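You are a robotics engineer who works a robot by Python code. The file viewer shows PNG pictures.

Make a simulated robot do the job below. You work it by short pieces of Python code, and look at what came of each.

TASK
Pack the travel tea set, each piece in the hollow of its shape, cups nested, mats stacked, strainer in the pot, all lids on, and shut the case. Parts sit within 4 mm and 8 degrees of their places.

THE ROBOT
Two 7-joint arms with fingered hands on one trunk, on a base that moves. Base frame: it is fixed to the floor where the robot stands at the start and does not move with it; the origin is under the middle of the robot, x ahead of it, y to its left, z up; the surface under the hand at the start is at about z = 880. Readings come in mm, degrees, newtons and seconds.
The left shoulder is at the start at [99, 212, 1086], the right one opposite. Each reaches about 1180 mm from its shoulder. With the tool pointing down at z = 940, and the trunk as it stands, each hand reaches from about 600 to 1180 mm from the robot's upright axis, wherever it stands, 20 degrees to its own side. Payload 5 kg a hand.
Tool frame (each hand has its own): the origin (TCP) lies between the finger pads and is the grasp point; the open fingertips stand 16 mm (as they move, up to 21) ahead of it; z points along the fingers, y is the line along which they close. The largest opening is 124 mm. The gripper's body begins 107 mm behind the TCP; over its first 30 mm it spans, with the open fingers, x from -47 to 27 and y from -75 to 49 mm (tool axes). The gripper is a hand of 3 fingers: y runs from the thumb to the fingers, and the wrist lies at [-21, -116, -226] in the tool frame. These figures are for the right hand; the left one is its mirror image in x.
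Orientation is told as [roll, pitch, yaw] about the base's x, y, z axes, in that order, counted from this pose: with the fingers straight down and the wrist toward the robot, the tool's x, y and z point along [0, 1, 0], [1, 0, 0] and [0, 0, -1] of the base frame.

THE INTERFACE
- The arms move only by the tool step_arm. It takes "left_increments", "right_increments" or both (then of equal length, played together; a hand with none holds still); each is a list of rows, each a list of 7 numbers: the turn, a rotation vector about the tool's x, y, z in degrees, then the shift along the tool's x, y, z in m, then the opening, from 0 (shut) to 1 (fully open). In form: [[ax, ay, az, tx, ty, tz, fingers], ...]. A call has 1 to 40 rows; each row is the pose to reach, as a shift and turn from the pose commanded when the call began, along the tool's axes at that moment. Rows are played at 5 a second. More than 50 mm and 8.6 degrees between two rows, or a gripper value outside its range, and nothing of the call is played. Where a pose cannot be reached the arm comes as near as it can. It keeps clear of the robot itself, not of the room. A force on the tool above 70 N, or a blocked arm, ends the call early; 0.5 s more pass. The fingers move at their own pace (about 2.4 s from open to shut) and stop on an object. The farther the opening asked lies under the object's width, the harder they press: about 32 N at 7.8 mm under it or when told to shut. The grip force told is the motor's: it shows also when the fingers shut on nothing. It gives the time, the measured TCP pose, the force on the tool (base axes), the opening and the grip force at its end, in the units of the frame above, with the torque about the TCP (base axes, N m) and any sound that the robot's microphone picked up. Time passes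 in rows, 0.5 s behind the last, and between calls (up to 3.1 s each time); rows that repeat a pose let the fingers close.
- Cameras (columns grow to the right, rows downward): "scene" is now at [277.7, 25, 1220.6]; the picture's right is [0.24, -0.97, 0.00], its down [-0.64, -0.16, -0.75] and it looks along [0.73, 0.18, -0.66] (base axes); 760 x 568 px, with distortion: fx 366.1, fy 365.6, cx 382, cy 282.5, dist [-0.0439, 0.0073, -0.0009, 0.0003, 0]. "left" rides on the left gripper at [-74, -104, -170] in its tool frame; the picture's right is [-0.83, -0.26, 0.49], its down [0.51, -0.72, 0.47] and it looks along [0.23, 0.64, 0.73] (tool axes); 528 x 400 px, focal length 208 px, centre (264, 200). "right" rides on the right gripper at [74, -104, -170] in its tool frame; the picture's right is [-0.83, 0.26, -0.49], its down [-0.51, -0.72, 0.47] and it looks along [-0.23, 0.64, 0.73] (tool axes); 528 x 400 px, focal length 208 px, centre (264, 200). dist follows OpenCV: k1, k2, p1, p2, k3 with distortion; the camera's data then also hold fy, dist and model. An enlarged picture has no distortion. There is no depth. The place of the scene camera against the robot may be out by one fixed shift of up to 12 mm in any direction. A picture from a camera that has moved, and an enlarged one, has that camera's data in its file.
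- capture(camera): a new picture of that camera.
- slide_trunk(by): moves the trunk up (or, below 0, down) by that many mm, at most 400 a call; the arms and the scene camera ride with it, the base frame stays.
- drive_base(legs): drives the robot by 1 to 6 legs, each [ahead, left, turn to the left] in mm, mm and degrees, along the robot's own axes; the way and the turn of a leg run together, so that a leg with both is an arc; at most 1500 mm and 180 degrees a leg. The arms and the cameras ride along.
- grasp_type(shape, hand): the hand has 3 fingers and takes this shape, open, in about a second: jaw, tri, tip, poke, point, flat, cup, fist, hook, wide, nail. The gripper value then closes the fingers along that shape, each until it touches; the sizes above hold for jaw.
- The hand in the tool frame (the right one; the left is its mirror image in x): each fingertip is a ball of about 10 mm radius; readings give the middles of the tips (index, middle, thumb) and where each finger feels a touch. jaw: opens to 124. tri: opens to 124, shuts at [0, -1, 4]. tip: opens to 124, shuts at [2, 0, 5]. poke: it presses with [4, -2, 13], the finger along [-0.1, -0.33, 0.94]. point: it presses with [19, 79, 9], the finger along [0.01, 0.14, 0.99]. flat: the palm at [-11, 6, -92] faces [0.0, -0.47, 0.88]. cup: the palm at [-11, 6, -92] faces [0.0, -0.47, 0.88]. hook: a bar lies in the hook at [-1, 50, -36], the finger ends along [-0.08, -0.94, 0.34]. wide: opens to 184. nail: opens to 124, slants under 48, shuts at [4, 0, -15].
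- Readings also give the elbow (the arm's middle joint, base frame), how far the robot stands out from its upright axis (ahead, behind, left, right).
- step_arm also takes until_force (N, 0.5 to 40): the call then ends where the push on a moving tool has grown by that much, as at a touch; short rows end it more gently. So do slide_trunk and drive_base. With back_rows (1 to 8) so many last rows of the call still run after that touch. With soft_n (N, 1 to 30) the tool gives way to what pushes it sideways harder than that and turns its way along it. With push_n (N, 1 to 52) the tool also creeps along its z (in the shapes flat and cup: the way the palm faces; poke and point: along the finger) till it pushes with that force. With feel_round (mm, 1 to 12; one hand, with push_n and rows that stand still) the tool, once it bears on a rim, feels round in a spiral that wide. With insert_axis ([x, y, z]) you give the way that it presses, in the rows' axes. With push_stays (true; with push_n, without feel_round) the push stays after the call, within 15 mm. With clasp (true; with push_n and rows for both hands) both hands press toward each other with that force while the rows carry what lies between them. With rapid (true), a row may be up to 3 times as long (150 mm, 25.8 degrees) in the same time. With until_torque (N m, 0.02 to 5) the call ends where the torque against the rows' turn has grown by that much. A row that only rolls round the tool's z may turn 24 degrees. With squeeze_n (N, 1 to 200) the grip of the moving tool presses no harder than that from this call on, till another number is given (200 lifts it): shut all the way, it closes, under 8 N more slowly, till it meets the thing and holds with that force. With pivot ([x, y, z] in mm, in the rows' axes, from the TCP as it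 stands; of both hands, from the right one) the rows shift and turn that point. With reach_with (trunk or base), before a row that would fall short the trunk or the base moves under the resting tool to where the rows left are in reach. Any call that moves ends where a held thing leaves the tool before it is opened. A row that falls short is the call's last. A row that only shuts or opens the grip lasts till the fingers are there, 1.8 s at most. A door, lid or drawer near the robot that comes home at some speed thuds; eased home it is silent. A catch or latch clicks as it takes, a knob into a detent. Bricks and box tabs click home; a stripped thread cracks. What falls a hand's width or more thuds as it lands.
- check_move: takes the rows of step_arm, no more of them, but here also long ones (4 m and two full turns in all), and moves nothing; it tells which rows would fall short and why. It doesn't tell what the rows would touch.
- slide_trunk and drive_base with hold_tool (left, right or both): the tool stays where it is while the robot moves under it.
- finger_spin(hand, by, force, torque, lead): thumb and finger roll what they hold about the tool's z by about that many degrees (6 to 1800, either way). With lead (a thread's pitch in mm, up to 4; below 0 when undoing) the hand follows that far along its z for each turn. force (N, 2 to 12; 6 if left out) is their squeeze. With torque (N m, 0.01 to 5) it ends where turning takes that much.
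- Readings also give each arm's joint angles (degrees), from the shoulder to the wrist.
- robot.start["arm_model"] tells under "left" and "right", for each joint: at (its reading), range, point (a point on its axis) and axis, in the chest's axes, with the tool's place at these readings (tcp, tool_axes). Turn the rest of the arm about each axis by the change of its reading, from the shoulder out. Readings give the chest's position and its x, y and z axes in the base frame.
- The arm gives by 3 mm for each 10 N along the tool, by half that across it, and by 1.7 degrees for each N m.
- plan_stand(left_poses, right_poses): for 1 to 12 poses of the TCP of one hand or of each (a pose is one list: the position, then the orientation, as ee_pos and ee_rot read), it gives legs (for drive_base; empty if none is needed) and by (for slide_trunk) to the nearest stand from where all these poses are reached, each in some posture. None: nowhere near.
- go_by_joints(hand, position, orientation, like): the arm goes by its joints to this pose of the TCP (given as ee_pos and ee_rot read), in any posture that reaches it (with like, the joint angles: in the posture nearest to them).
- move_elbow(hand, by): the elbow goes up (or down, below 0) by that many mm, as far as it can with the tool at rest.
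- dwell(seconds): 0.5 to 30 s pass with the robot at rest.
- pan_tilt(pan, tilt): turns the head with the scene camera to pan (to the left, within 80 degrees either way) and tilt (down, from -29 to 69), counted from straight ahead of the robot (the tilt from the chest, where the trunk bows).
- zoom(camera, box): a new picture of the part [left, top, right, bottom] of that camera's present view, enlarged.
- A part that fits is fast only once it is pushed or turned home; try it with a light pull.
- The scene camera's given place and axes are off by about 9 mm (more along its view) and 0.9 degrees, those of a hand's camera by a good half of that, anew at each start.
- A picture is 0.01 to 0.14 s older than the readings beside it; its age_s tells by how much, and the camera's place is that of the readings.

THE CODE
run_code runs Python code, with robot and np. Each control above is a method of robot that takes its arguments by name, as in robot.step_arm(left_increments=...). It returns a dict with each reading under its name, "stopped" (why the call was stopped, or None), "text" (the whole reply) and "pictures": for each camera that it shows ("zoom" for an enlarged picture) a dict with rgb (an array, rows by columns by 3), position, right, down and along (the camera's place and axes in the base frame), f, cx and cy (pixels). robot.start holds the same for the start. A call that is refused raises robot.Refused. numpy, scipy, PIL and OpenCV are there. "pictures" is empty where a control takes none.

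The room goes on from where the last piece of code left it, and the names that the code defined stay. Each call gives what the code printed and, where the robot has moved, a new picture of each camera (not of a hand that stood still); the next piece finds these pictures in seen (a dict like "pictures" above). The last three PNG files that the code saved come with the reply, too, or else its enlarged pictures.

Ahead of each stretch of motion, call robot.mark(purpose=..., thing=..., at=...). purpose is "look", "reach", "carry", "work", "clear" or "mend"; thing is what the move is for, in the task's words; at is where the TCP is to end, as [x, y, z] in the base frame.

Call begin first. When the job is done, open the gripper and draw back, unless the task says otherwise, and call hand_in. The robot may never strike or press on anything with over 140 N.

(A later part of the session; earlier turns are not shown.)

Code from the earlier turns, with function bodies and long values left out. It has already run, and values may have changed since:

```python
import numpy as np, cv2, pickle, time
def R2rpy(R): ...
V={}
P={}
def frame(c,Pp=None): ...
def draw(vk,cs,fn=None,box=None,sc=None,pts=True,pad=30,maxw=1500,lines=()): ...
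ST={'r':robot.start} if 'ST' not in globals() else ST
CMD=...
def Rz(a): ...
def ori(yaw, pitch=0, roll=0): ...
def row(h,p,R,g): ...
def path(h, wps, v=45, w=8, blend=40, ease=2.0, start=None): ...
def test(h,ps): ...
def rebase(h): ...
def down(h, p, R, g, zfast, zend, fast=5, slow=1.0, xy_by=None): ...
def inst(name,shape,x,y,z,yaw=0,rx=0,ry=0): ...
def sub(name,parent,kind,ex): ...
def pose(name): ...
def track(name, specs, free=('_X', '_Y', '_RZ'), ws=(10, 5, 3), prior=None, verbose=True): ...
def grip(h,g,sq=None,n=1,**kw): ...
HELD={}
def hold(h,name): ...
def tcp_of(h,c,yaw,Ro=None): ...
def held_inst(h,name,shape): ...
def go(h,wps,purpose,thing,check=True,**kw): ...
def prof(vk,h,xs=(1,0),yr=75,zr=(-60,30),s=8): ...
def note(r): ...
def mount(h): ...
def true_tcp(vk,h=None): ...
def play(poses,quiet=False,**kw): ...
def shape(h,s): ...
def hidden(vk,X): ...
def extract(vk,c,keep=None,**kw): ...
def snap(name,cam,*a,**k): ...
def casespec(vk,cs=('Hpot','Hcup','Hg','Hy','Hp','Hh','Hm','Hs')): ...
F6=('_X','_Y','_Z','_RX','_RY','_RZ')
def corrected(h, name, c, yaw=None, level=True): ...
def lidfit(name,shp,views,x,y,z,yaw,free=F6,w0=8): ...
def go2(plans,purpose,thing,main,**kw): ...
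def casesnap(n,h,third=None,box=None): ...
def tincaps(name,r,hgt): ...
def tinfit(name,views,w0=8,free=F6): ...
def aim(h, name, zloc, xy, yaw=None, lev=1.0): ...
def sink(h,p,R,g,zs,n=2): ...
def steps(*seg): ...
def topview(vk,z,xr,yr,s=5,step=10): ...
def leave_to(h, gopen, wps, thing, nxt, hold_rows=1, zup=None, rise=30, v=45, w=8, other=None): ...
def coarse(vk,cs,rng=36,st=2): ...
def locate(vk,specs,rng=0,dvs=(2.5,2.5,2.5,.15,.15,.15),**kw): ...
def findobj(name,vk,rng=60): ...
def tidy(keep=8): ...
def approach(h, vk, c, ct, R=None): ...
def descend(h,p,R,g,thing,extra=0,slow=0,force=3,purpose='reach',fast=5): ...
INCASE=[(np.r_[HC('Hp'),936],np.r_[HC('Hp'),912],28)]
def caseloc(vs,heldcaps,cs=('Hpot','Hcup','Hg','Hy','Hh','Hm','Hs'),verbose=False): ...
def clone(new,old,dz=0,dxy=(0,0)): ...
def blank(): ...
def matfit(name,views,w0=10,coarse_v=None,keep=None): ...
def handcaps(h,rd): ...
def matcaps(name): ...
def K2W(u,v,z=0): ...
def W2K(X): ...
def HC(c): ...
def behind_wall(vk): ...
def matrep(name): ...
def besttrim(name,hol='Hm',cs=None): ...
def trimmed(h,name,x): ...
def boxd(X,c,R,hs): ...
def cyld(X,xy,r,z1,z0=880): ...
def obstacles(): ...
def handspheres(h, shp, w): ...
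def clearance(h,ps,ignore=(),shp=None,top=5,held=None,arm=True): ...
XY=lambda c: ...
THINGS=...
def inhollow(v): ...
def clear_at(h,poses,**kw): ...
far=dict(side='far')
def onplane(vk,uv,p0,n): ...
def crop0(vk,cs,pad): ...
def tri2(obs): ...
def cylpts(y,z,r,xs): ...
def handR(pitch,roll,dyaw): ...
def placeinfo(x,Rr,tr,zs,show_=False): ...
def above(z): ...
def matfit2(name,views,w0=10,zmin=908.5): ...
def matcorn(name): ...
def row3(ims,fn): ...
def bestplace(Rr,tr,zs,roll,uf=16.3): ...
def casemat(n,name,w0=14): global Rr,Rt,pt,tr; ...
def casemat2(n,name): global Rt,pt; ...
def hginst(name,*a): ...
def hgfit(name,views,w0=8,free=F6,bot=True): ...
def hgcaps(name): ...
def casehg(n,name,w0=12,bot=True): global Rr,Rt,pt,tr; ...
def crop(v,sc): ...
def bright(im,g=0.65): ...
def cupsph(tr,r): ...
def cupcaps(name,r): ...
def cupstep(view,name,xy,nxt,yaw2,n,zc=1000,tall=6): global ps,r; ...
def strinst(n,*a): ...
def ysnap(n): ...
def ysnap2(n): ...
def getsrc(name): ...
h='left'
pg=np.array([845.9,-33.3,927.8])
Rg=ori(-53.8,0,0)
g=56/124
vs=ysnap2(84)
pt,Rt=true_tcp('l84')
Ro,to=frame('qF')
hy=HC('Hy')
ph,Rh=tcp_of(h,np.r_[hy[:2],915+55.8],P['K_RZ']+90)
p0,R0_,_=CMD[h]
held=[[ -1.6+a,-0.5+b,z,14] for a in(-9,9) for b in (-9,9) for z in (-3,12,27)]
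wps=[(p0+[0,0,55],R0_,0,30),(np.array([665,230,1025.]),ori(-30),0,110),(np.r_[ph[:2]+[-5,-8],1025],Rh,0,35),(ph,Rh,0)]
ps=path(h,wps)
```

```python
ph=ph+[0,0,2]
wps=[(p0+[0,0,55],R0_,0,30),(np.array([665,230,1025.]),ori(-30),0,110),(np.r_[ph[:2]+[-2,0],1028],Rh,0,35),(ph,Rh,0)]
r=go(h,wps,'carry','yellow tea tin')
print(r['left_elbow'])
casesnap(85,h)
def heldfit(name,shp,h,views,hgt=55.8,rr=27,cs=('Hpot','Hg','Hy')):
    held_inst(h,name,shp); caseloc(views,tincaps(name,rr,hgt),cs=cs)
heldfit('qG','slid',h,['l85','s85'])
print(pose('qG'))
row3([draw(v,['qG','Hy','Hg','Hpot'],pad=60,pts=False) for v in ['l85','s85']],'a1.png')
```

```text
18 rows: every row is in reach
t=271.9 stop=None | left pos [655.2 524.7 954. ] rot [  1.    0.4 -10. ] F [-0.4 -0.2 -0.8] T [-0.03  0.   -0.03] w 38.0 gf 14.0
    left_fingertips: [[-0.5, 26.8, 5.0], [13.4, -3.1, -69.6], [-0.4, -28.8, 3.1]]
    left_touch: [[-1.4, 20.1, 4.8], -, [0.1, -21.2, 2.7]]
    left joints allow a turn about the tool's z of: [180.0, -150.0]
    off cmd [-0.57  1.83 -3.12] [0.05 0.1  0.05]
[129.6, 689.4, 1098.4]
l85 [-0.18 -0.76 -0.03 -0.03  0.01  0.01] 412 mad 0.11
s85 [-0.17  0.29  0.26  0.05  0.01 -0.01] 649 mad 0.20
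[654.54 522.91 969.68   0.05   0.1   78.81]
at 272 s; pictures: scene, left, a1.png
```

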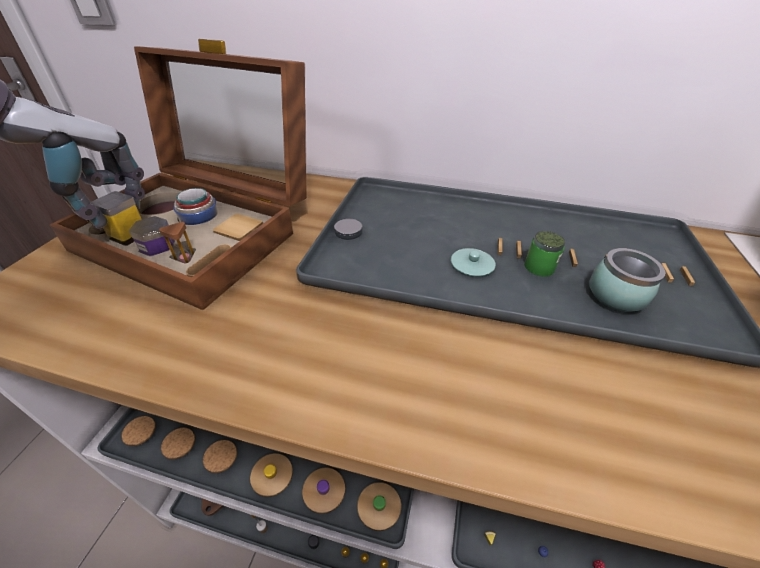

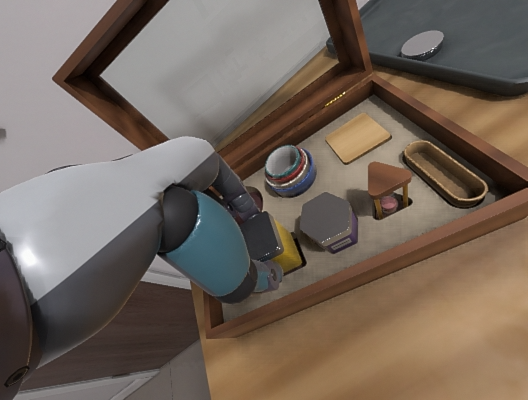

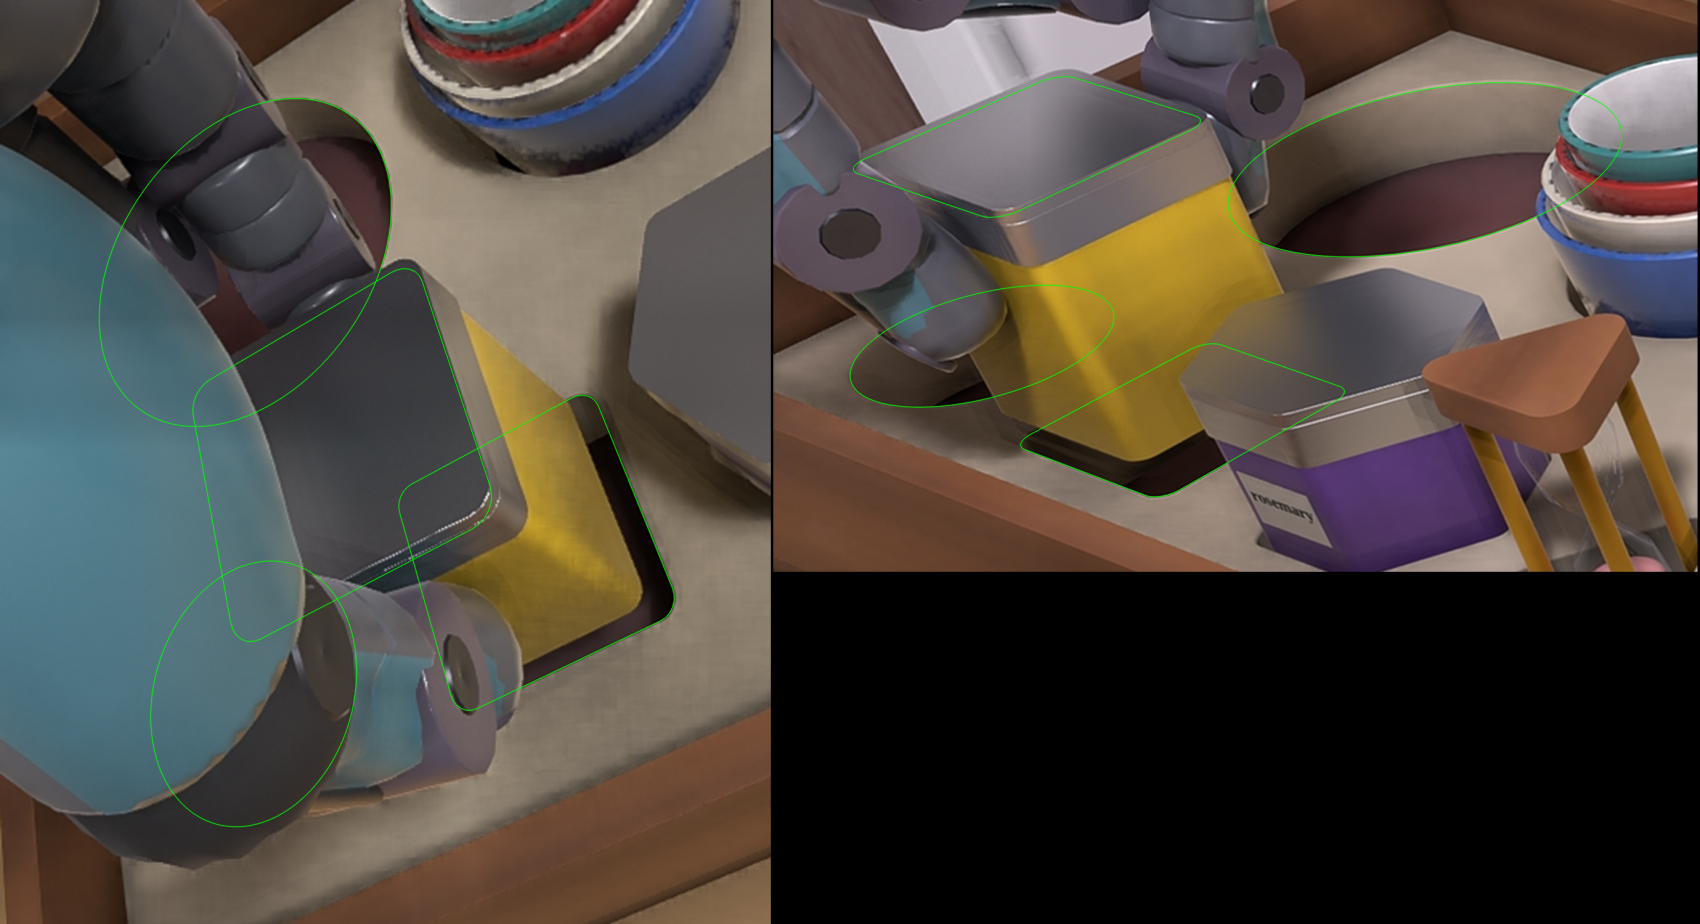

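```python
vs=['l85','s85']
for v in vs: V[v]['caps']=V[v]['caps']+[INCASE[0]]
lidfit('qG','slid',vs,*pose('qG')[:3],78.8,w0=12)
sub('qGt','qG','p4',[0,0,-55.7,20.9,0,4.1])
track('qG',{**{(v,'qG'):dict(thr=2) for v in vs},**{(v,'qGb'):dict(side='near') for v in vs},**{(v,'qGt'):dict(side='near') for v in vs}},free=F6,ws=(6,3,2))
Ro,to=frame('qG'); print('bottom',to+Ro@[0,0,-55.7],hy)
pt,Rt=true_tcp('l85'); print(pt,R2rpy(Rt),Rt.T@(to-pt))
row3([draw(v,['qG','qGb','qGt','Hy'],pad=40,pts=True) for v in vs],'a1.png')
```

```text
qG [655.75 522.13 970.68   1.15   0.52  78.78] sd {'_X': 0.07, '_Y': 0.05, '_Z': 0.06, '_RX': 0.14, '_RY': 0.15, '_RZ': 0.18} ('l85', 'qG') 61 med -0.14 mad 0.25 | ('s85', 'qG') 96 med -0.07 mad 0.22 | ('l85', 'qGb') 40 med 0.06 mad 0.11 | ('s85', 'qGb') 43 med 0.09 mad 0.13 | 
qG [655.72 522.17 970.54   0.72   0.94  79.04] sd {'_X': 0.07, '_Y': 0.05, '_Z': 0.07, '_RX': 0.09, '_RY': 0.08, '_RZ': 0.15} ('l85', 'qG') 60 med 0.09 mad 0.40 | ('s85', 'qG') 94 med 0.91 mad 0.98 | ('l85', 'qGb') 40 med -0.14 mad 0.16 | ('s85', 'qGb') 43 med 0.12 mad 0.16 | ('l85', 'qGt') 42 med 0.08 mad 0.19 | ('s85', 'qGt') 32 med 0.24 mad 0.24 | 
bottom [654.81 522.87 914.85] [655.09 521.1 ]
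[656.51 523.64 954.28] [ 1.03  0.31 -9.9 ] [ -1.3   -0.61 -16.28]
at 272 s; pictures: a1.png
```

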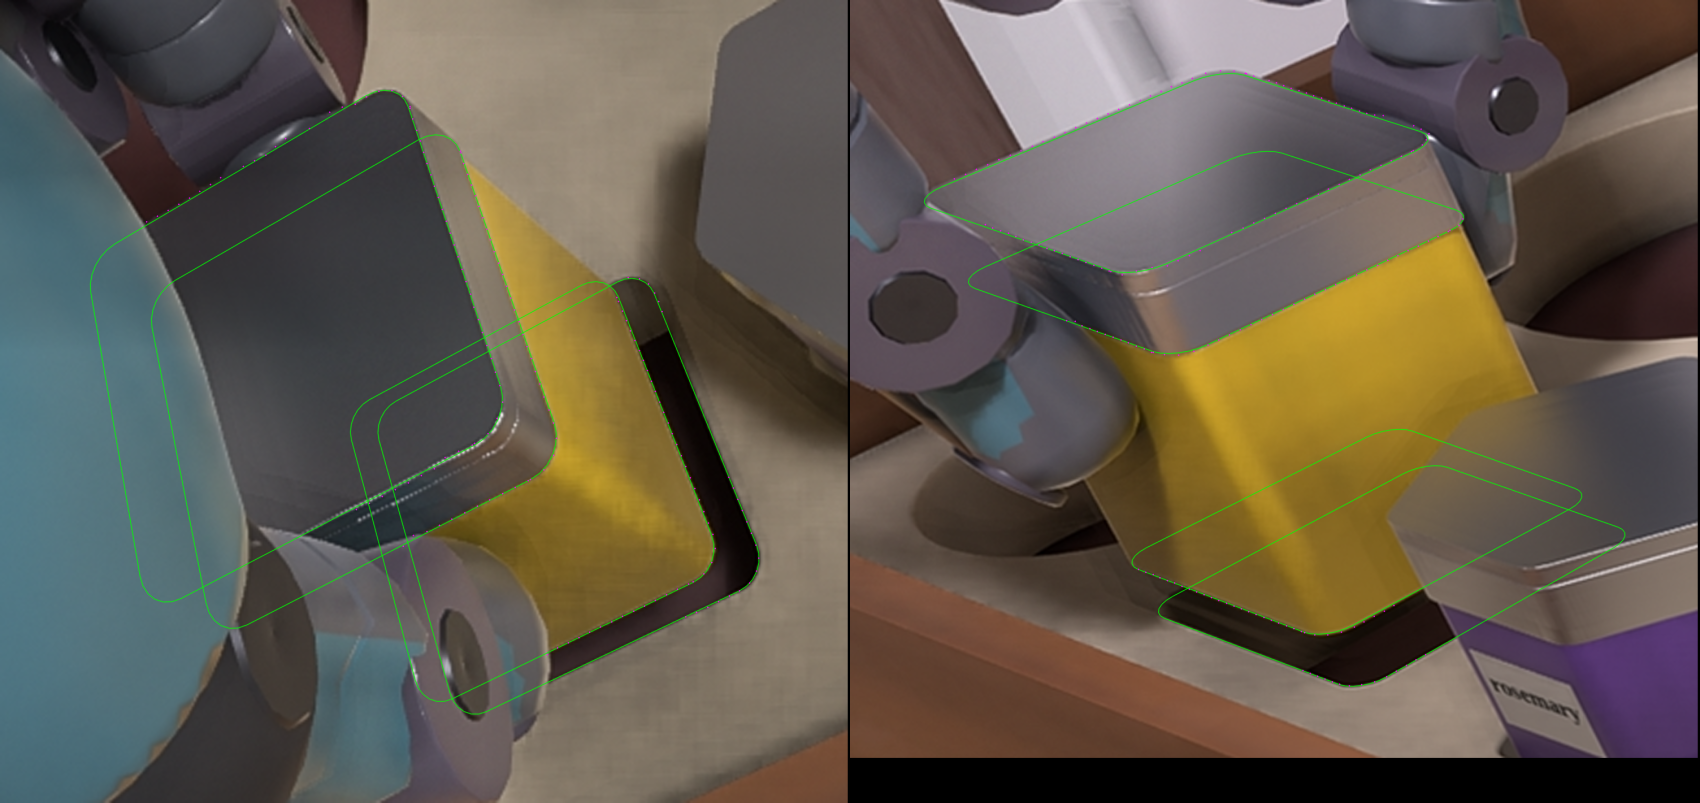

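```python
p,R,zb=aim(h,'qG',-55.7,hy[:2],P['K_RZ']+90,lev=.8); print(p,R2rpy(R),zb)
d=zb-888.4
zs=steps((2,1),(5,1.5),(10,1.7),(d-3,3.5),(d+3,1.0))
robot.mark(purpose='carry',thing='yellow tea tin',at=[float(p[0]),float(p[1]),float(p[2]-d)])
r=play({h:sink(h,p,R,0,zs)},until_force=3)
print(p[2]-CMD[h][0][2],d)
```

```text
[655.5  521.52 957.13] [  0.53  -0.54 -10.33] 914.8525857155199
t=275.6 stop=None | left pos [655.4 522.4 927.3] rot [  0.7  -0.3 -10. ] F [ 0.  -0.2  1. ] T [-0.03  0.04 -0.02] w 36.3 gf 14.1
    left_fingertips: [[-0.5, 26.8, 5.0], [13.4, -3.1, -69.6], [-0.4, -29.1, 4.1]]
    left_touch: [[-0.9, 20.9, 4.6], -, [-0.2, -22.0, 4.4]]
    left joints allow a turn about the tool's z of: [180.0, -150.0]
    off cmd [-0.1   0.88 -0.37] [0.21 0.21 0.33]
29.452585715519945 26.452585715519945
at 276 s; pictures: scene, left
```

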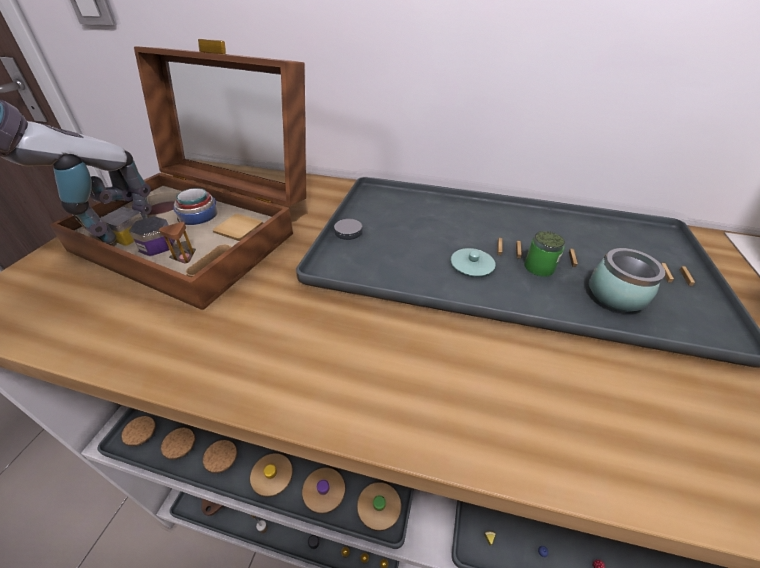

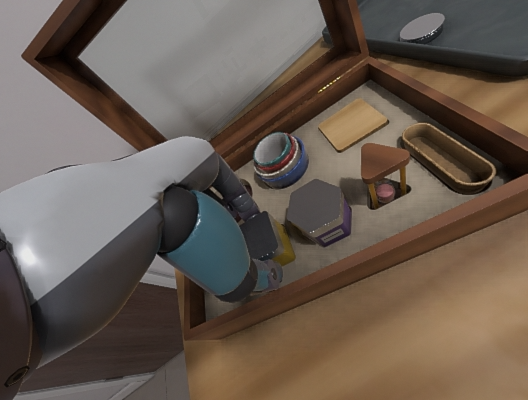

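```python
casesnap(86,h); vs=['l86','s86']
heldfit('qH','slid',h,vs)
for v in vs: V[v]['caps']=V[v]['caps']+[INCASE[0]]
lidfit('qH','slid',vs,655.3,521.3,944,78.8,w0=8)
print(W2K(pose('qH')[:3]))
row3([draw(v,['qH','qHb','Hy'],pad=90,pts=False) for v in vs],'a1.png')
```

```text
l86 [-0.66 -0.58 -0.58  0.06  0.09  0.01] 351 mad 0.10
s86 [-0.01  0.2   0.25  0.03 -0.01 -0.01] 571 mad 0.19
qH [655.24 521.18 943.83   0.1   -0.39  79.27] sd {'_X': 0.09, '_Y': 0.05, '_Z': 0.07, '_RX': 0.18, '_RY': 0.18, '_RZ': 0.2} ('l86', 'qH') 59 med -0.43 mad 0.60 | ('s86', 'qH') 85 med -0.04 mad 0.23 | ('l86', 'qHb') 38 med 0.29 mad 0.32 | ('s86', 'qHb') 23 med -0.04 mad 0.19 | 
[-49.75  50.11 943.83]
at 276 s; pictures: a1.png
```

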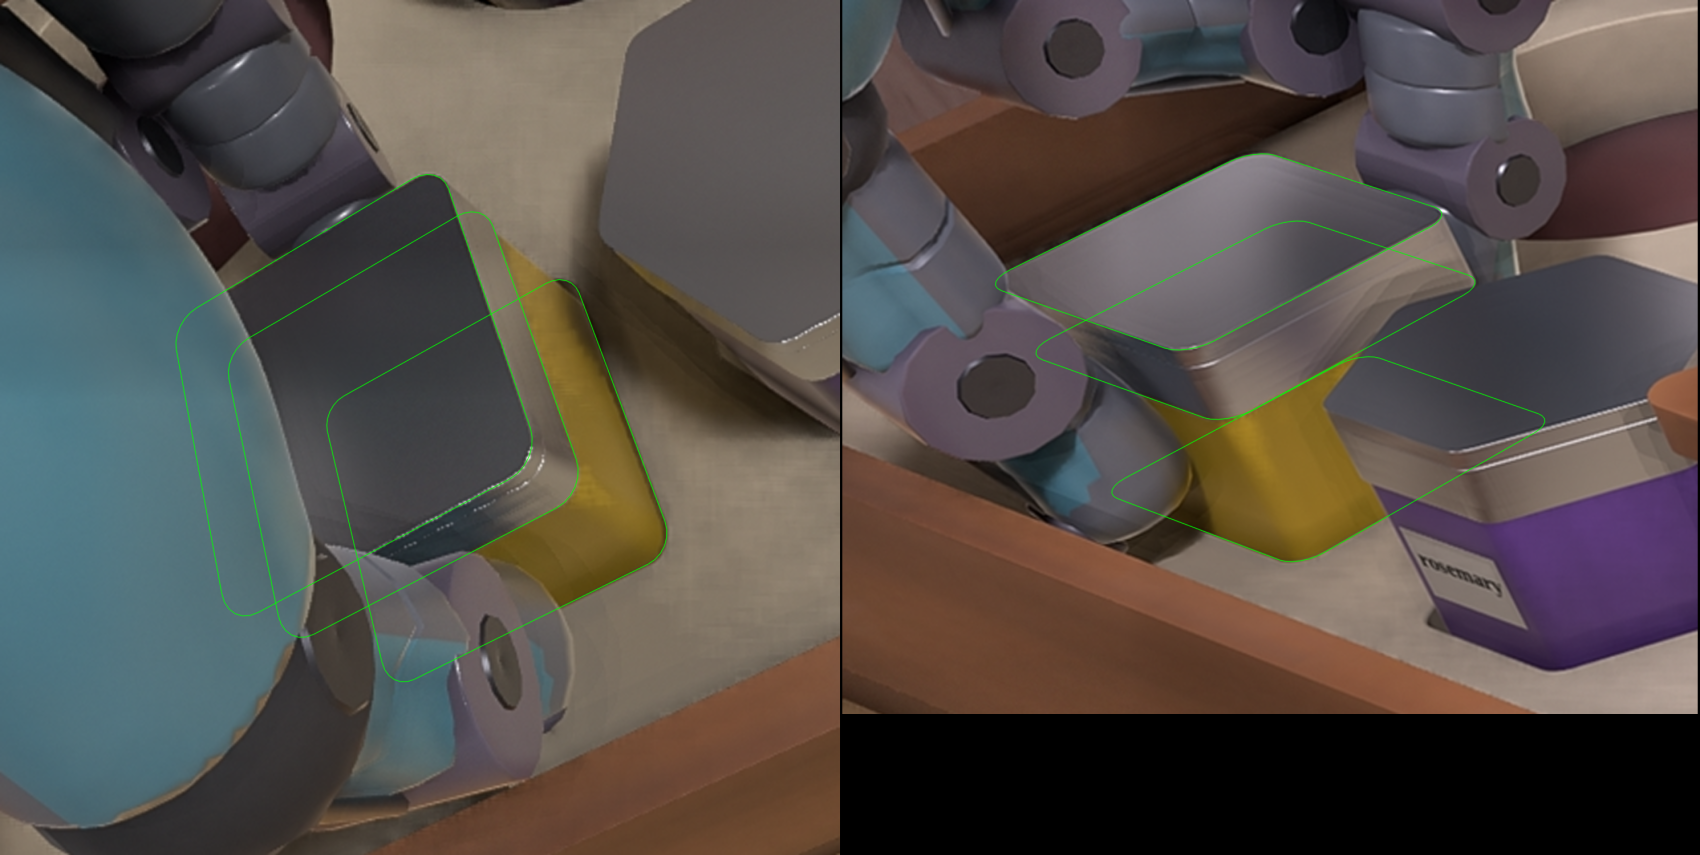

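```python
THINGS['ytin']=(hy[:2],22,944)
INCASE.append((np.r_[hy[:2],936.],np.r_[hy[:2],912.],28))
p0,R0_,_=CMD[h]; g=48/124
robot.mark(purpose='clear',thing='yellow tea tin',at=[float(p0[0]),float(p0[1]),float(p0[2]+45)])
r=play({h:[(p0+[0.5,0,0.5],R0_,g)]*2})
prl=pose('rl1')[:3]; print(prl)
g2=56/124; Rl=ori(-25)
wps=[(p0+[1,0,45],R0_,g,12),(p0+[0,-15,85],R0_,g2,30),(np.array([672,270,1010.]),ori(-20),g2,70),(np.r_[prl[:2]+[-8,0],965],Rl,g2,30),(np.r_[prl[:2],928],Rl,g2)]
ps=path(h,wps); print(len(ps)); clearance(h,ps,top=9); test(h,ps)
```

```text
t=277.3 stop=None | left pos [656.5 521.4 927.3] rot [  0.7  -0.3 -10. ] F [ 4.6  0.2 -0.3] T [ 0.02  0.01 -0.01] w 47.3 gf 0.1
    left_fingertips: [[-0.3, 32.9, 5.1], [13.9, -3.8, -68.0], [0.3, -33.6, 3.2]]
    left_touch: [-, -, [0.0, -48.1, -3.1]]
    left joints allow a turn about the tool's z of: [180.0, -90.0]
    off cmd [ 0.5  -0.12 -0.87] [0.21 0.21 0.33]
[786.72 196.36 897.94]
13
clear: ytin 2 r2 (0, -34, 3) | wallF 3 r1 (0, -34, 3) | foam 8 r1 (0, -39, 14) | rimL 17 r13 (0, -43, 14) | rlid 19 r13 (0, 38, 5) | cups 25 r1 (-6, 43, -11) | table 30 r13 (0, 41, 14) | caselid 31 r10 (22, 30, -100) | ptin 35 r1 (-8, -45, -21)
13 rows: every row is in reach
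at 277 s; pictures: scene, left
```

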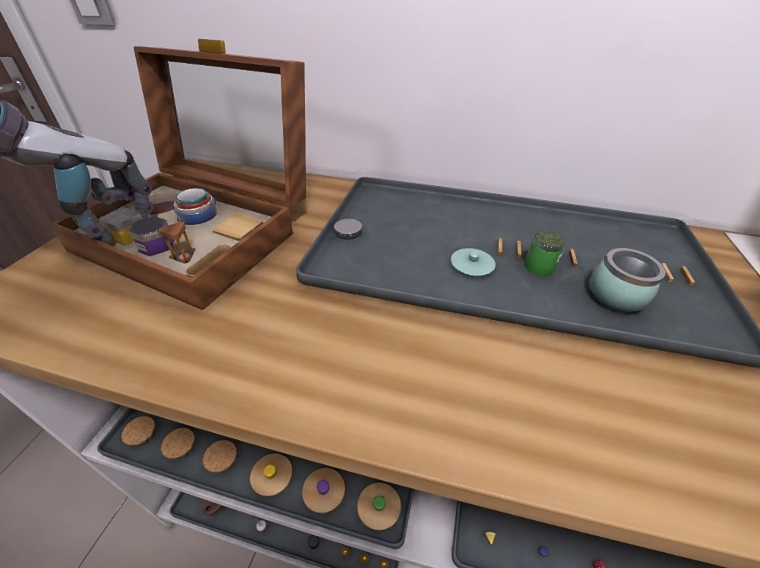

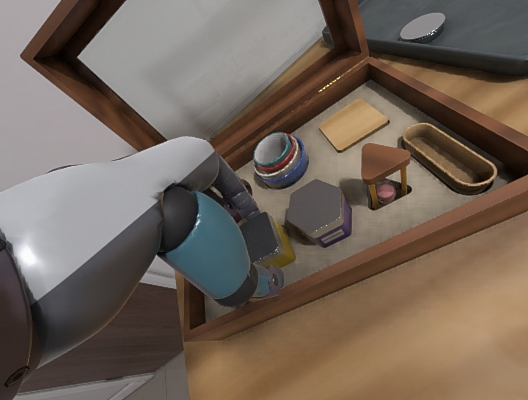

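```python
p1=CMD[h][0]
pre=[(p1+[0.6,-0.1,1.5],R0_,g),(p1+[0.8,-0.15,5],R0_,g),(p1+[0.6,-0.1,12],R0_,g),(p1+[0.4,-0.1,24],R0_,g)]
wps=[(p1+[0,0,55],R0_,g,15),(p1+[0,-15,88],R0_,g2,30),(np.array([668,262,1010.]),ori(-20),g2,70),(np.r_[prl[:2]+[-10,-3],965],Rl,g2,30),(np.r_[prl[:2],928],Rl,g2)]
ps=pre+path(h,wps,start=pre[-1],ease=1.5); print(len(ps)); clearance(h,ps,top=9)
if test(h,ps):
    robot.mark(purpose='reach',thing='round tin lid',at=[float(a) for a in wps[-1][0]])
    r=play({h:ps}); print(r['left_elbow'])
```

```text
16
clear: ytin 1 r2 (0, -34, 3) | wallF 4 r1 (0, -34, 3) | foam 5 r1 (0, -39, 14) | rimL 17 r16 (0, -43, 14) | rlid 19 r16 (0, 38, 5) | cups 24 r2 (-6, 43, -11) | table 30 r16 (0, 41, 14) | ptin 34 r1 (-8, -45, -21) | caselid 38 r13 (22, 30, -100)
16 rows: every row is in reach
t=281.0 stop=None | left pos [787.6 196.1 926.5] rot [  0.2   0.3 -25.1] F [ 0.2  0.1 -0.1] T [0.   0.01 0.05] w 55.7 gf 0.0
    left_fingertips: [[0.0, 37.3, 5.0], [12.8, -4.9, -56.8], [-0.2, -39.2, 3.9]]
    left joints allow a turn about the tool's z of: [190.0, -150.0]
    off cmd [ 0.88 -0.26 -1.5 ] [ 0.31  0.19 -0.1 ]
[398.6, 586.3, 1071.2]
at 281 s; pictures: scene, left
```

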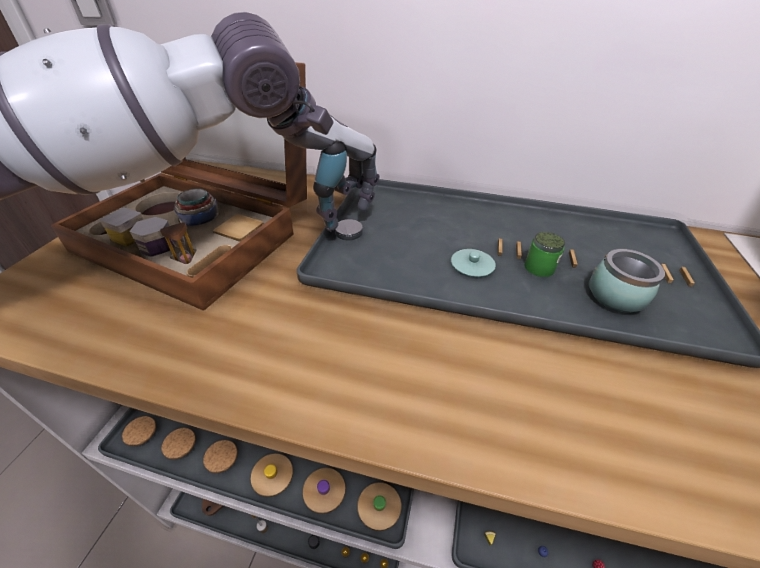

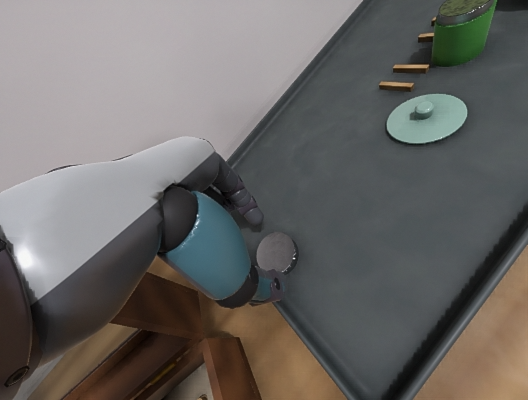

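```python
snap('l87','left',[170,40,480,400],5); snap('s87','scene',[250,150,600,330],5)
locate('s87',{'plid':{},'rl1':{}},dvs=(.4,.4,.4,.02,.02,.02),verbose=False)
locate('l87',{'plid':{},'rl1':{}},rng=20,dvs=(2.5,2.5,2.5,.1,.1,.1),verbose=False)
print(V['s87']['dv'],V['l87']['dv'])
pt,Rt=true_tcp('l87'); print(pt,R2rpy(Rt),CMD[h][0])
snap('s87c','scene',[50,160,300,305],6); caseloc(['s87c'],[],cs=('Hpot','Hg'))
row3([draw('l87',['rl1'],pad=90,pts=True),draw('s87',['rl1'],pad=90,pts=True),draw('s87c',['Cin','Hpot','Hg'],pad=20,pts=False)],'a1.png')
```

```text
[-0.11 -0.02  0.08 -0.   -0.    0.  ] [-0.13 -1.05  0.51 -0.   -0.07  0.01]
[787.72 196.13 927.01] [  0.19   0.13 -25.01] [786.72 196.36 928.  ]
s87c [-0.26  0.17  0.17  0.03  0.01 -0.01] 632 mad 0.21
at 281 s; pictures: a1.png
```

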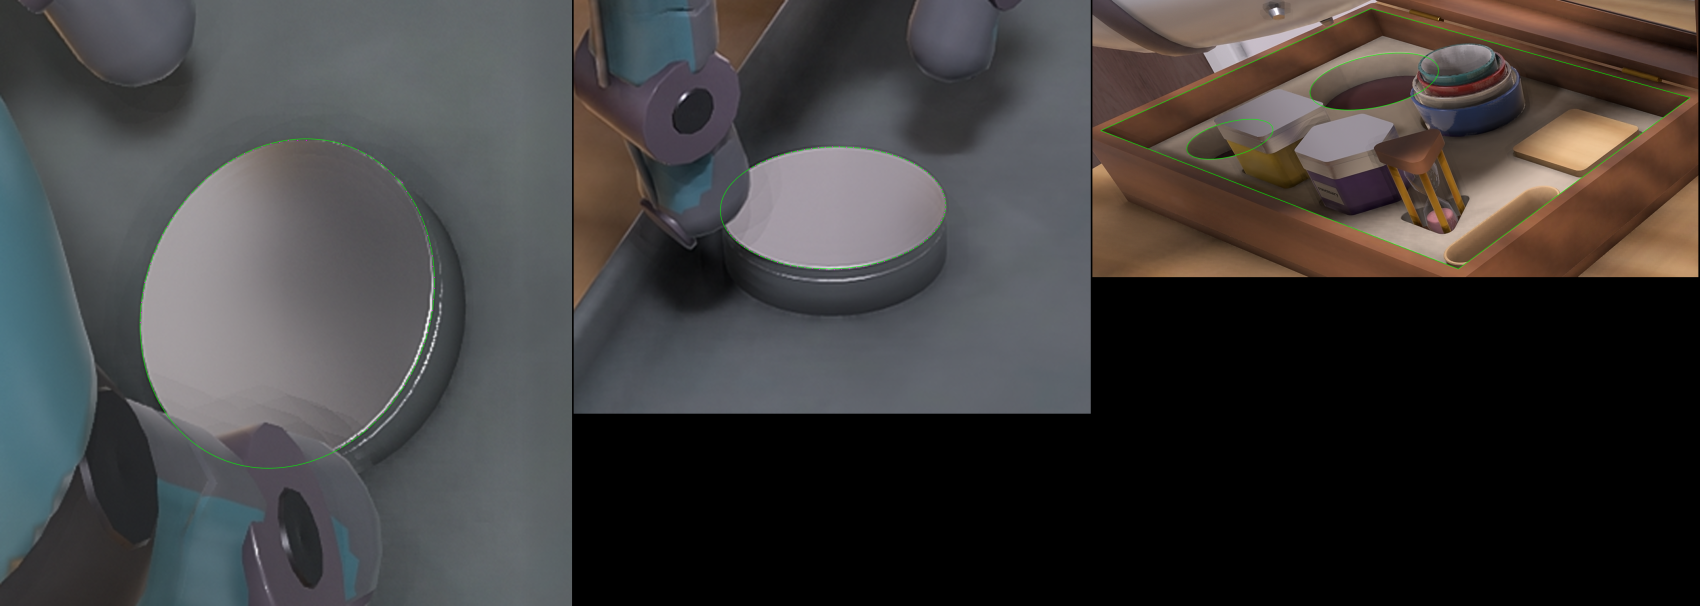

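```python
p,R=approach(h,'l87',prl,[-0.5,-0.75,4.8],ori(-25)); print(p,R2rpy(R))
r=descend(h,p,R,g2,'round tin lid',extra=2.5,slow=2,force=2.3)
print(CMD[h][0])
```

```text
[786.61 196.73 903.73] [ -0.19  -0.13 -24.99]
t=283.8 stop=stopped in row 12 (left hand): the force on the tool changed by as much as was asked; the commanded pose now lies on the row's line, as far along as the tool got | left pos [788.6 197.7 901.5] rot [ -0.2  -0.2 -25. ] F [ 0.1 -0.2  0.2] T [-0.03  0.01 -0.01] w 56.5 gf 0.1
    left_fingertips: [[0.0, 37.3, 5.0], [12.8, -4.9, -56.8], [0.1, -38.9, 3.2]]
    left joints allow a turn about the tool's z of: [190.0, -150.0]
    stopped in row 12 (left hand): the force on the tool changed by as much as was asked; the commanded pose now lies on the row's line, as far along as the tool got
    off cmd [1.99 0.97 0.  ] [-0.04 -0.06 -0.01]
[786.61 196.73 901.5 ]
at 284 s; pictures: scene, left
```

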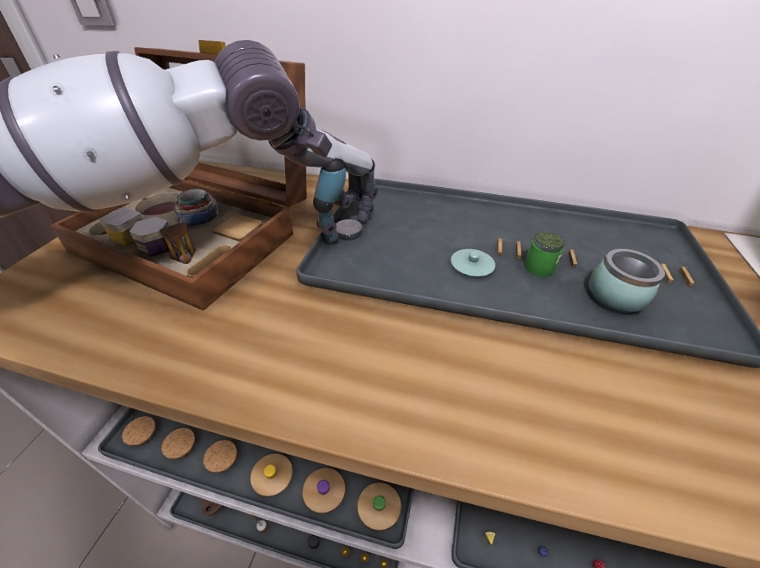

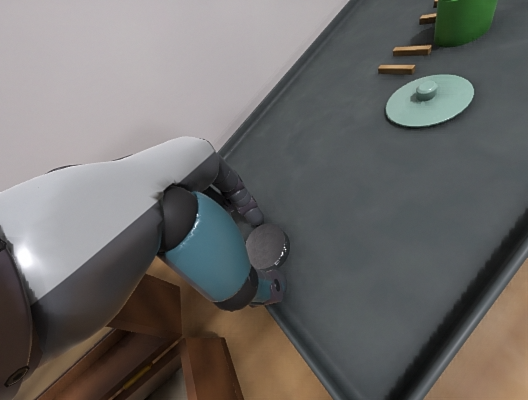

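```python
print(r['left_elbow'])
snap('l88','left',[170,40,480,400],5)
locate('l88',{'plid':{},'rl1':{}},rng=20,dvs=(2.5,2.5,2.5,.1,.1,.1),verbose=False)
pt,Rt=true_tcp('l88'); print(pt,R2rpy(Rt),Rt.T@(prl-pt))
clearance(h,[tuple(CMD[h])],top=9)
```

```text
[394.7, 587.9, 1056.9]
[787.76 197.06 902.48] [ -0.13  -0.28 -24.95] [-1.06 -0.67  4.54]
clear: table 3 r1 (0, 41, 14) | rlid 4 r1 (0, 38, 5) | rimL 6 r1 (0, -38, 3) | caselid 36 r1 (10, -65, -165) | wallB 58 r1 (8, -48, -21) | wallR 58 r1 (8, -48, -21) | foam 67 r1 (8, -48, -21) | hg 77 r1 arm | rimF 85 r1 (-8, -48, -21)
at 284 s; pictures: 2185_zoom.png, 2186_zoom.png, 2187_zoom.png
```

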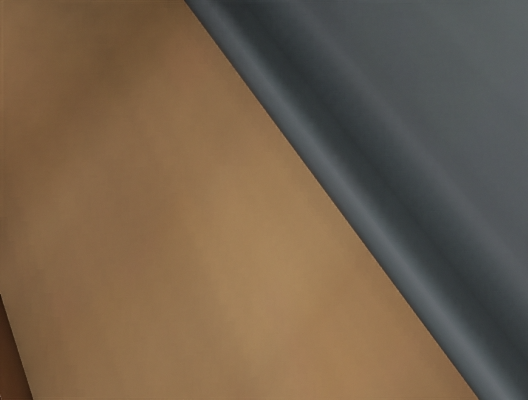

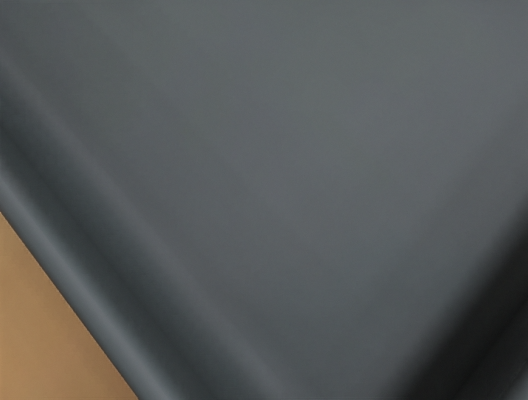

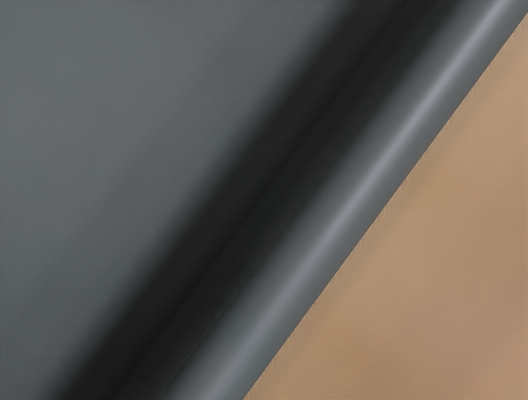

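```python
robot.mark(purpose='reach',thing='round tin lid',at=[float(a) for a in CMD[h][0]])
r=grip(h,0,5)
snap('l89','left',[170,40,480,400],5); snap('s89','scene',[250,150,600,330],5)
locate('s89',{'plid':{},'gtin':far},dvs=(.4,.4,.4,.02,.02,.02),verbose=False)
V['l89']['dv']=V['l88']['dv'].copy(); locate('l89',{'plid':{}},dvs=(2.5,2.5,2.5,.1,.1,.1),verbose=False)
lidfit('rA','rlid',['l89','s89'],*prl,0,w0=6)
pt,Rt=true_tcp('l89'); Ro,to=frame('rA'); print(pt,R2rpy(Rt),Rt.T@(to-pt))
row3([draw(v,['rA','rAb'],pad=90,pts=True) for v in ('l89','s89')],'a1.png')
```

```text
t=285.3 stop=None | left pos [788.5 197.9 901.8] rot [ -0.2  -0.1 -25. ] F [-1.4 -0.2  0.5] T [-0.03 -0.01  0.01] w 42.5 gf 4.7
    left_mean force: [-0.1, 0.12, 0.3]
    left_fingertips: [[-0.3, 30.3, 5.4], [13.0, -3.8, -63.6], [0.1, -32.4, 3.3]]
    left_touch: [[-1.3, 22.8, 4.6], -, [-1.4, -24.5, 5.0]]
    right_mean force: [0.13, -0.15, -0.24]
    left joints allow a turn about the tool's z of: [190.0, -150.0]
    off cmd [1.89 1.17 0.3 ] [ 0.    0.03 -0.01]
rA [785.43 197.06 897.98   0.4   -0.01   0.  ] sd {'_X': 0.08, '_Y': 0.05, '_Z': 0.1, '_RX': 0.31, '_RY': 0.21} ('l89', 'rA') 50 med -0.21 mad 0.47 | ('s89', 'rA') 60 med 0.25 mad 0.29 | ('l89', 'rAb') 25 med -0.10 mad 0.10 | ('s89', 'rAb') 33 med -0.16 mad 0.23 | 
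[787.36 197.37 902.54] [ -0.21  -0.24 -24.88] [-1.08 -1.64  4.56]
at 285 s; pictures: scene, left, a1.png
```

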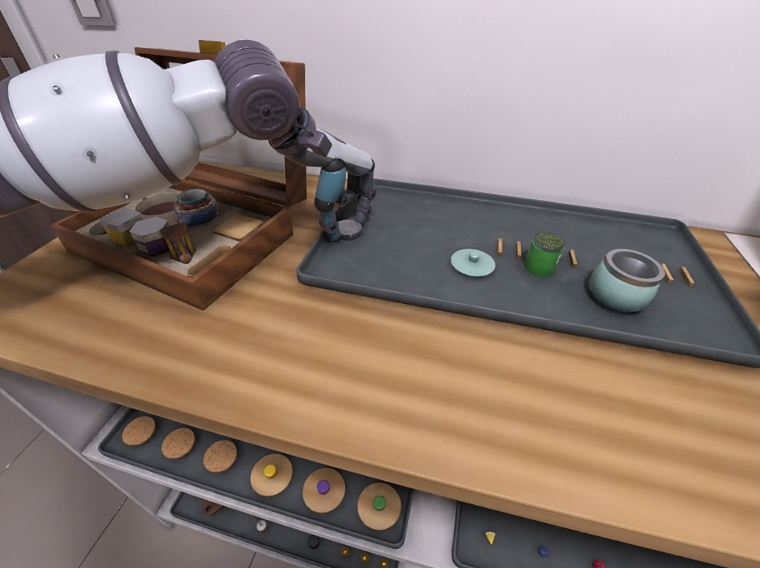

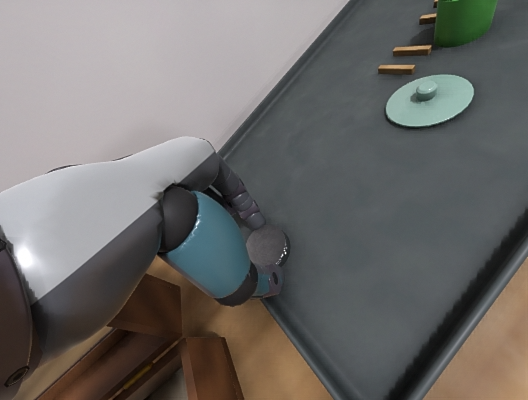

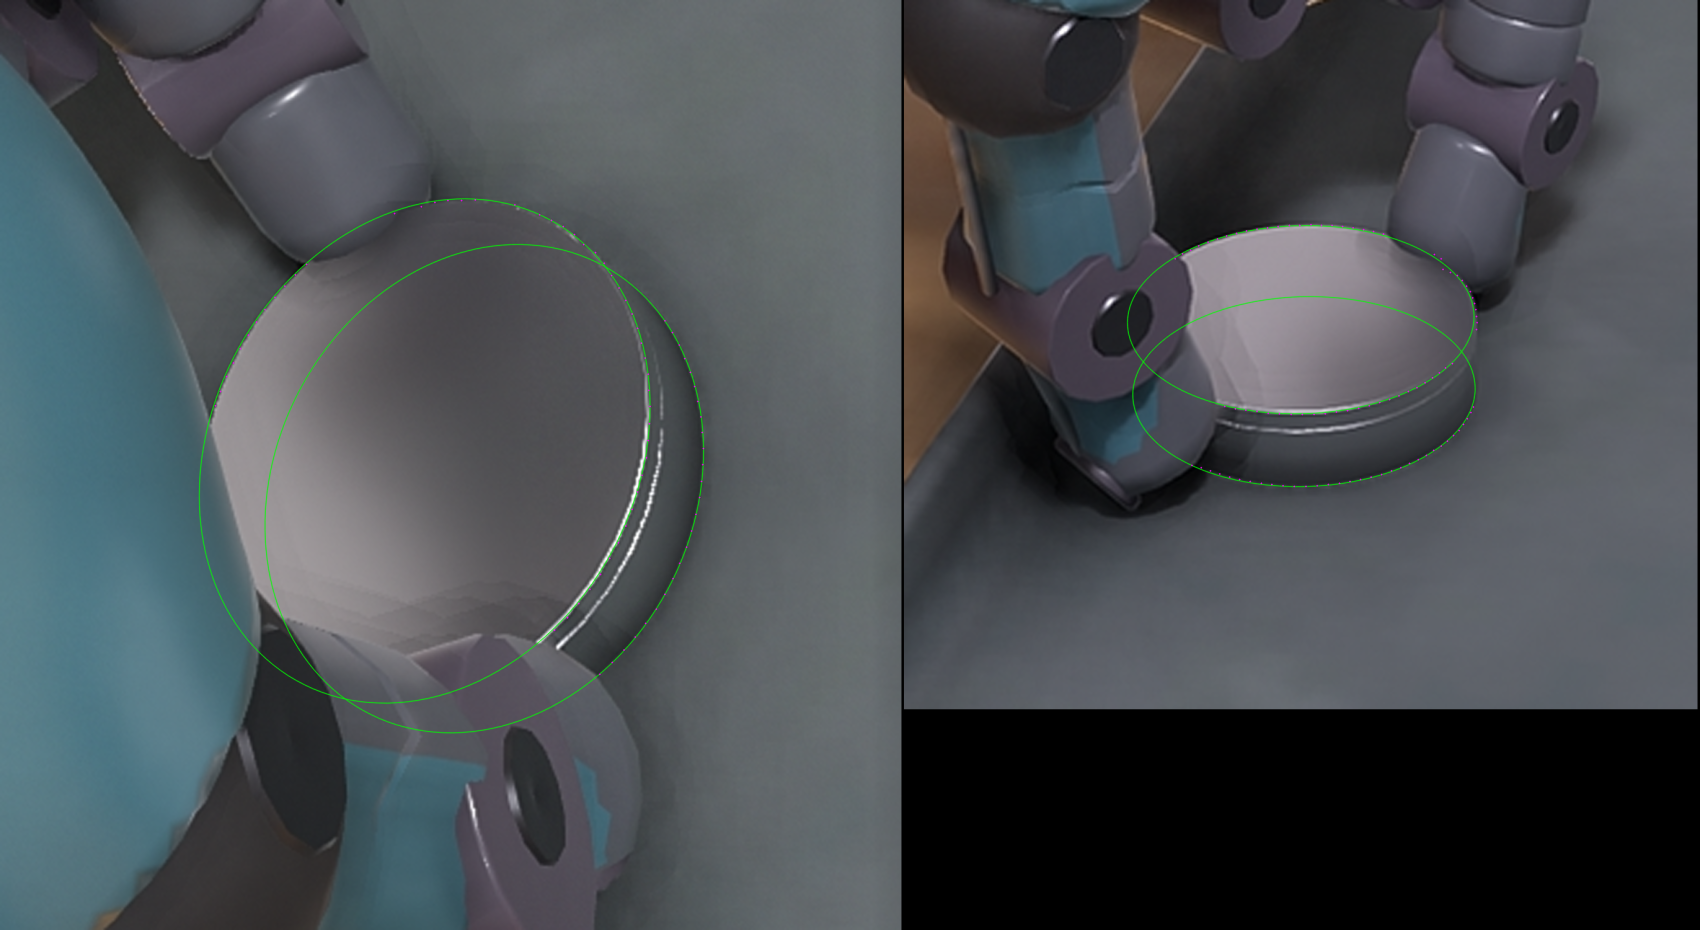

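```python
HELD[h]=(Rt.T@Ro,Rt.T@(to-pt)); THINGS.pop('rlid')
hgc=HC('Hg')
for yw in (-11,-22,-32,-41,-50):
    Rq=ori(yw); pq=np.r_[hgc[:2],930]-Rq@[-0.8,-0.8,0]
    print(yw,end=' '); clear_at(h,[(pq,Rq,54/124)],top=5)
    res=robot.check_move(left_increments=[row(h,np.array([680,250,1020.]),ori(-30),0),row(h,pq+[0,0,90],Rq,0),row(h,pq,Rq,0)]); print('    ',res['text'][:300])
gt=np.array([P['gtin_x'],P['gtin_y']])
```

```text
-11 clear: wallF 0 r1 (0, -38, 3) | foam 6 r1 (0, 40, 14) | wallL 20 r1 (6, 46, -11) | table 32 r1 (0, 40, 14) | ytin 40 r1 (-8, -47, -21)
     every row is in reach
left fingertips at the last pose, as now bent (base frame): [[698.0, 576.0, 926.0], [667.0, 596.0, 995.0], [636.0, 589.0, 928.0]]
-22 clear: wallF 1 r1 (0, -38, 3) | foam 6 r1 (0, 40, 14) | wallL 17 r1 (8, -47, -21) | table 32 r1 (0, 40, 14) | ytin 34 r1 (-6, 46, -11)
     every row is in reach
left fingertips at the last pose, as now bent (base frame): [[696.0, 570.0, 926.0], [670.0, 596.0, 995.0], [638.0, 595.0, 928.0]]
-32 clear: wallF 3 r1 (0, -38, 3) | foam 6 r1 (0, 40, 14) | wallL 11 r1 (0, -38, 3) | ytin 26 r1 (-6, 46, -11) | table 32 r1 (0, 40, 14)
     every row is in reach
left fingertips at the last pose, as now bent (base frame): [[694.0, 566.0, 926.0], [672.0, 595.0, 995.0], [641.0, 600.0, 928.0]]
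-41 clear: wallF 6 r1 (0, -38, 3) | foam 6 r1 (0, 40, 14) | wallL 6 r1 (0, -38, 3) | ytin 19 r1 (-6, 46, -11) | table 32 r1 (0, 40, 14)
     every row is in reach
left fingertips at the last pose, as now bent (base frame): [[691.0, 562.0, 926.0], [674.0, 595.0, 995.0], [644.0, 604.0, 928.0]]
-50 clear: wallL 1 r1 (0, -38, 3) | foam 6 r1 (0, 40, 14) | wallF 9 r1 (0, -38, 3) | ytin 12 r1 (-6, 46, -11) | table 32 r1 (0, 40, 14)
     every row is in reach
left fingertips at the last pose, as now bent (base frame): [[687.0, 559.0, 926.0], [676.0, 593.0, 995.0], [647.0, 607.0, 928.0]]
at 285 s; pictures: scene
```

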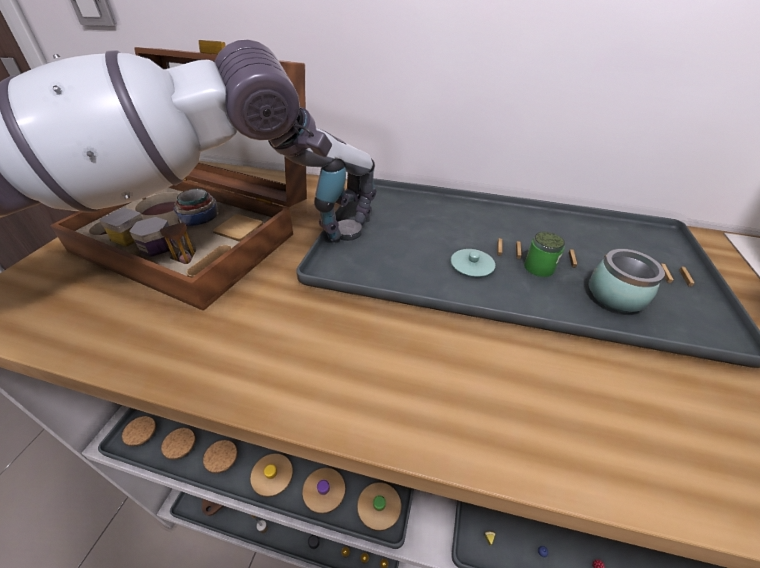

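```python
p0,R0_,_=CMD[h]
ph,Rh=tcp_of(h,np.r_[gt,954.5],-41+25); print(ph,R2rpy(Rh))
ph=ph+[-1,-0.5,1]
held=[[-1+a,-1.6+b,11,8] for a,b in((16,0),(-16,0),(0,16),(0,-16))]
wps=[(p0+[0,0,35],R0_,0,20),(np.array([778,110,985.]),ori(-31),0,60),(ph+[0,6,24],Rh,0,22),(ph,Rh,0)]
ps=path(h,wps,v=40,ease=2.5); print(len(ps)); clearance(h,ps,held=held,top=9)
r=go(h,wps,'carry','round tin lid',v=40,ease=2.5); print(r['left_elbow'])
def ysnap3(n,ref=None):
    snap('l%d'%n,'left',[170,40,480,400],5); snap('s%d'%n,'scene',[400,140,690,320],5); snap('r%d'%n,'right',[130,50,260,180],6)
    locate('s%d'%n,{'plid':{}},dvs=(.4,.4,.4,.02,.02,.02),verbose=False)
    return ['l%d'%n,'s%d'%n,'r%d'%n]
vs=ysnap3(90); held_inst(h,'rB','rlid')
row3([draw(v,['rB','gtin','plid','sC'],pad=30,pts=False) for v in vs],'a1.png')
```

```text
[ 774.48 -118.93  959.06] [ -0.57  -0.4  -40.87]
12
clear: gtin 3 r12 (15, -2, 11) | table 3 r1 (15, -2, 11) | rimL 9 r1 (0, -32, 3) | caselid 36 r1 (10, -65, -165) | pot 43 r12 (-17, -2, 11) | wallB 59 r1 (8, -42, -21) | wallR 59 r1 (8, -42, -21) | plid 59 r8 (-1, -18, 11) | foam 69 r1 (8, -42, -21)
12 rows: every row is in reach
t=288.2 stop=None | left pos [ 773.4 -120.   961.6] rot [ -0.5  -0.4 -40.7] F [1.1 0.6 0.2] T [-0.04  0.01  0.01] w 42.5 gf 5.0
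    left_fingertips: [[-0.3, 30.3, 5.4], [13.1, -2.3, -69.3], [0.1, -32.4, 3.3]]
    left_touch: [[0.3, 21.5, 5.1], -, [-1.0, -23.9, 5.1]]
    left joints allow a turn about the tool's z of: [180.0, -170.0]
    off cmd [-0.08 -0.57  1.54] [ 0.05 -0.05  0.17]
[547.7, 379.8, 1088.7]
at 288 s; pictures: scene, left, a1.png
```

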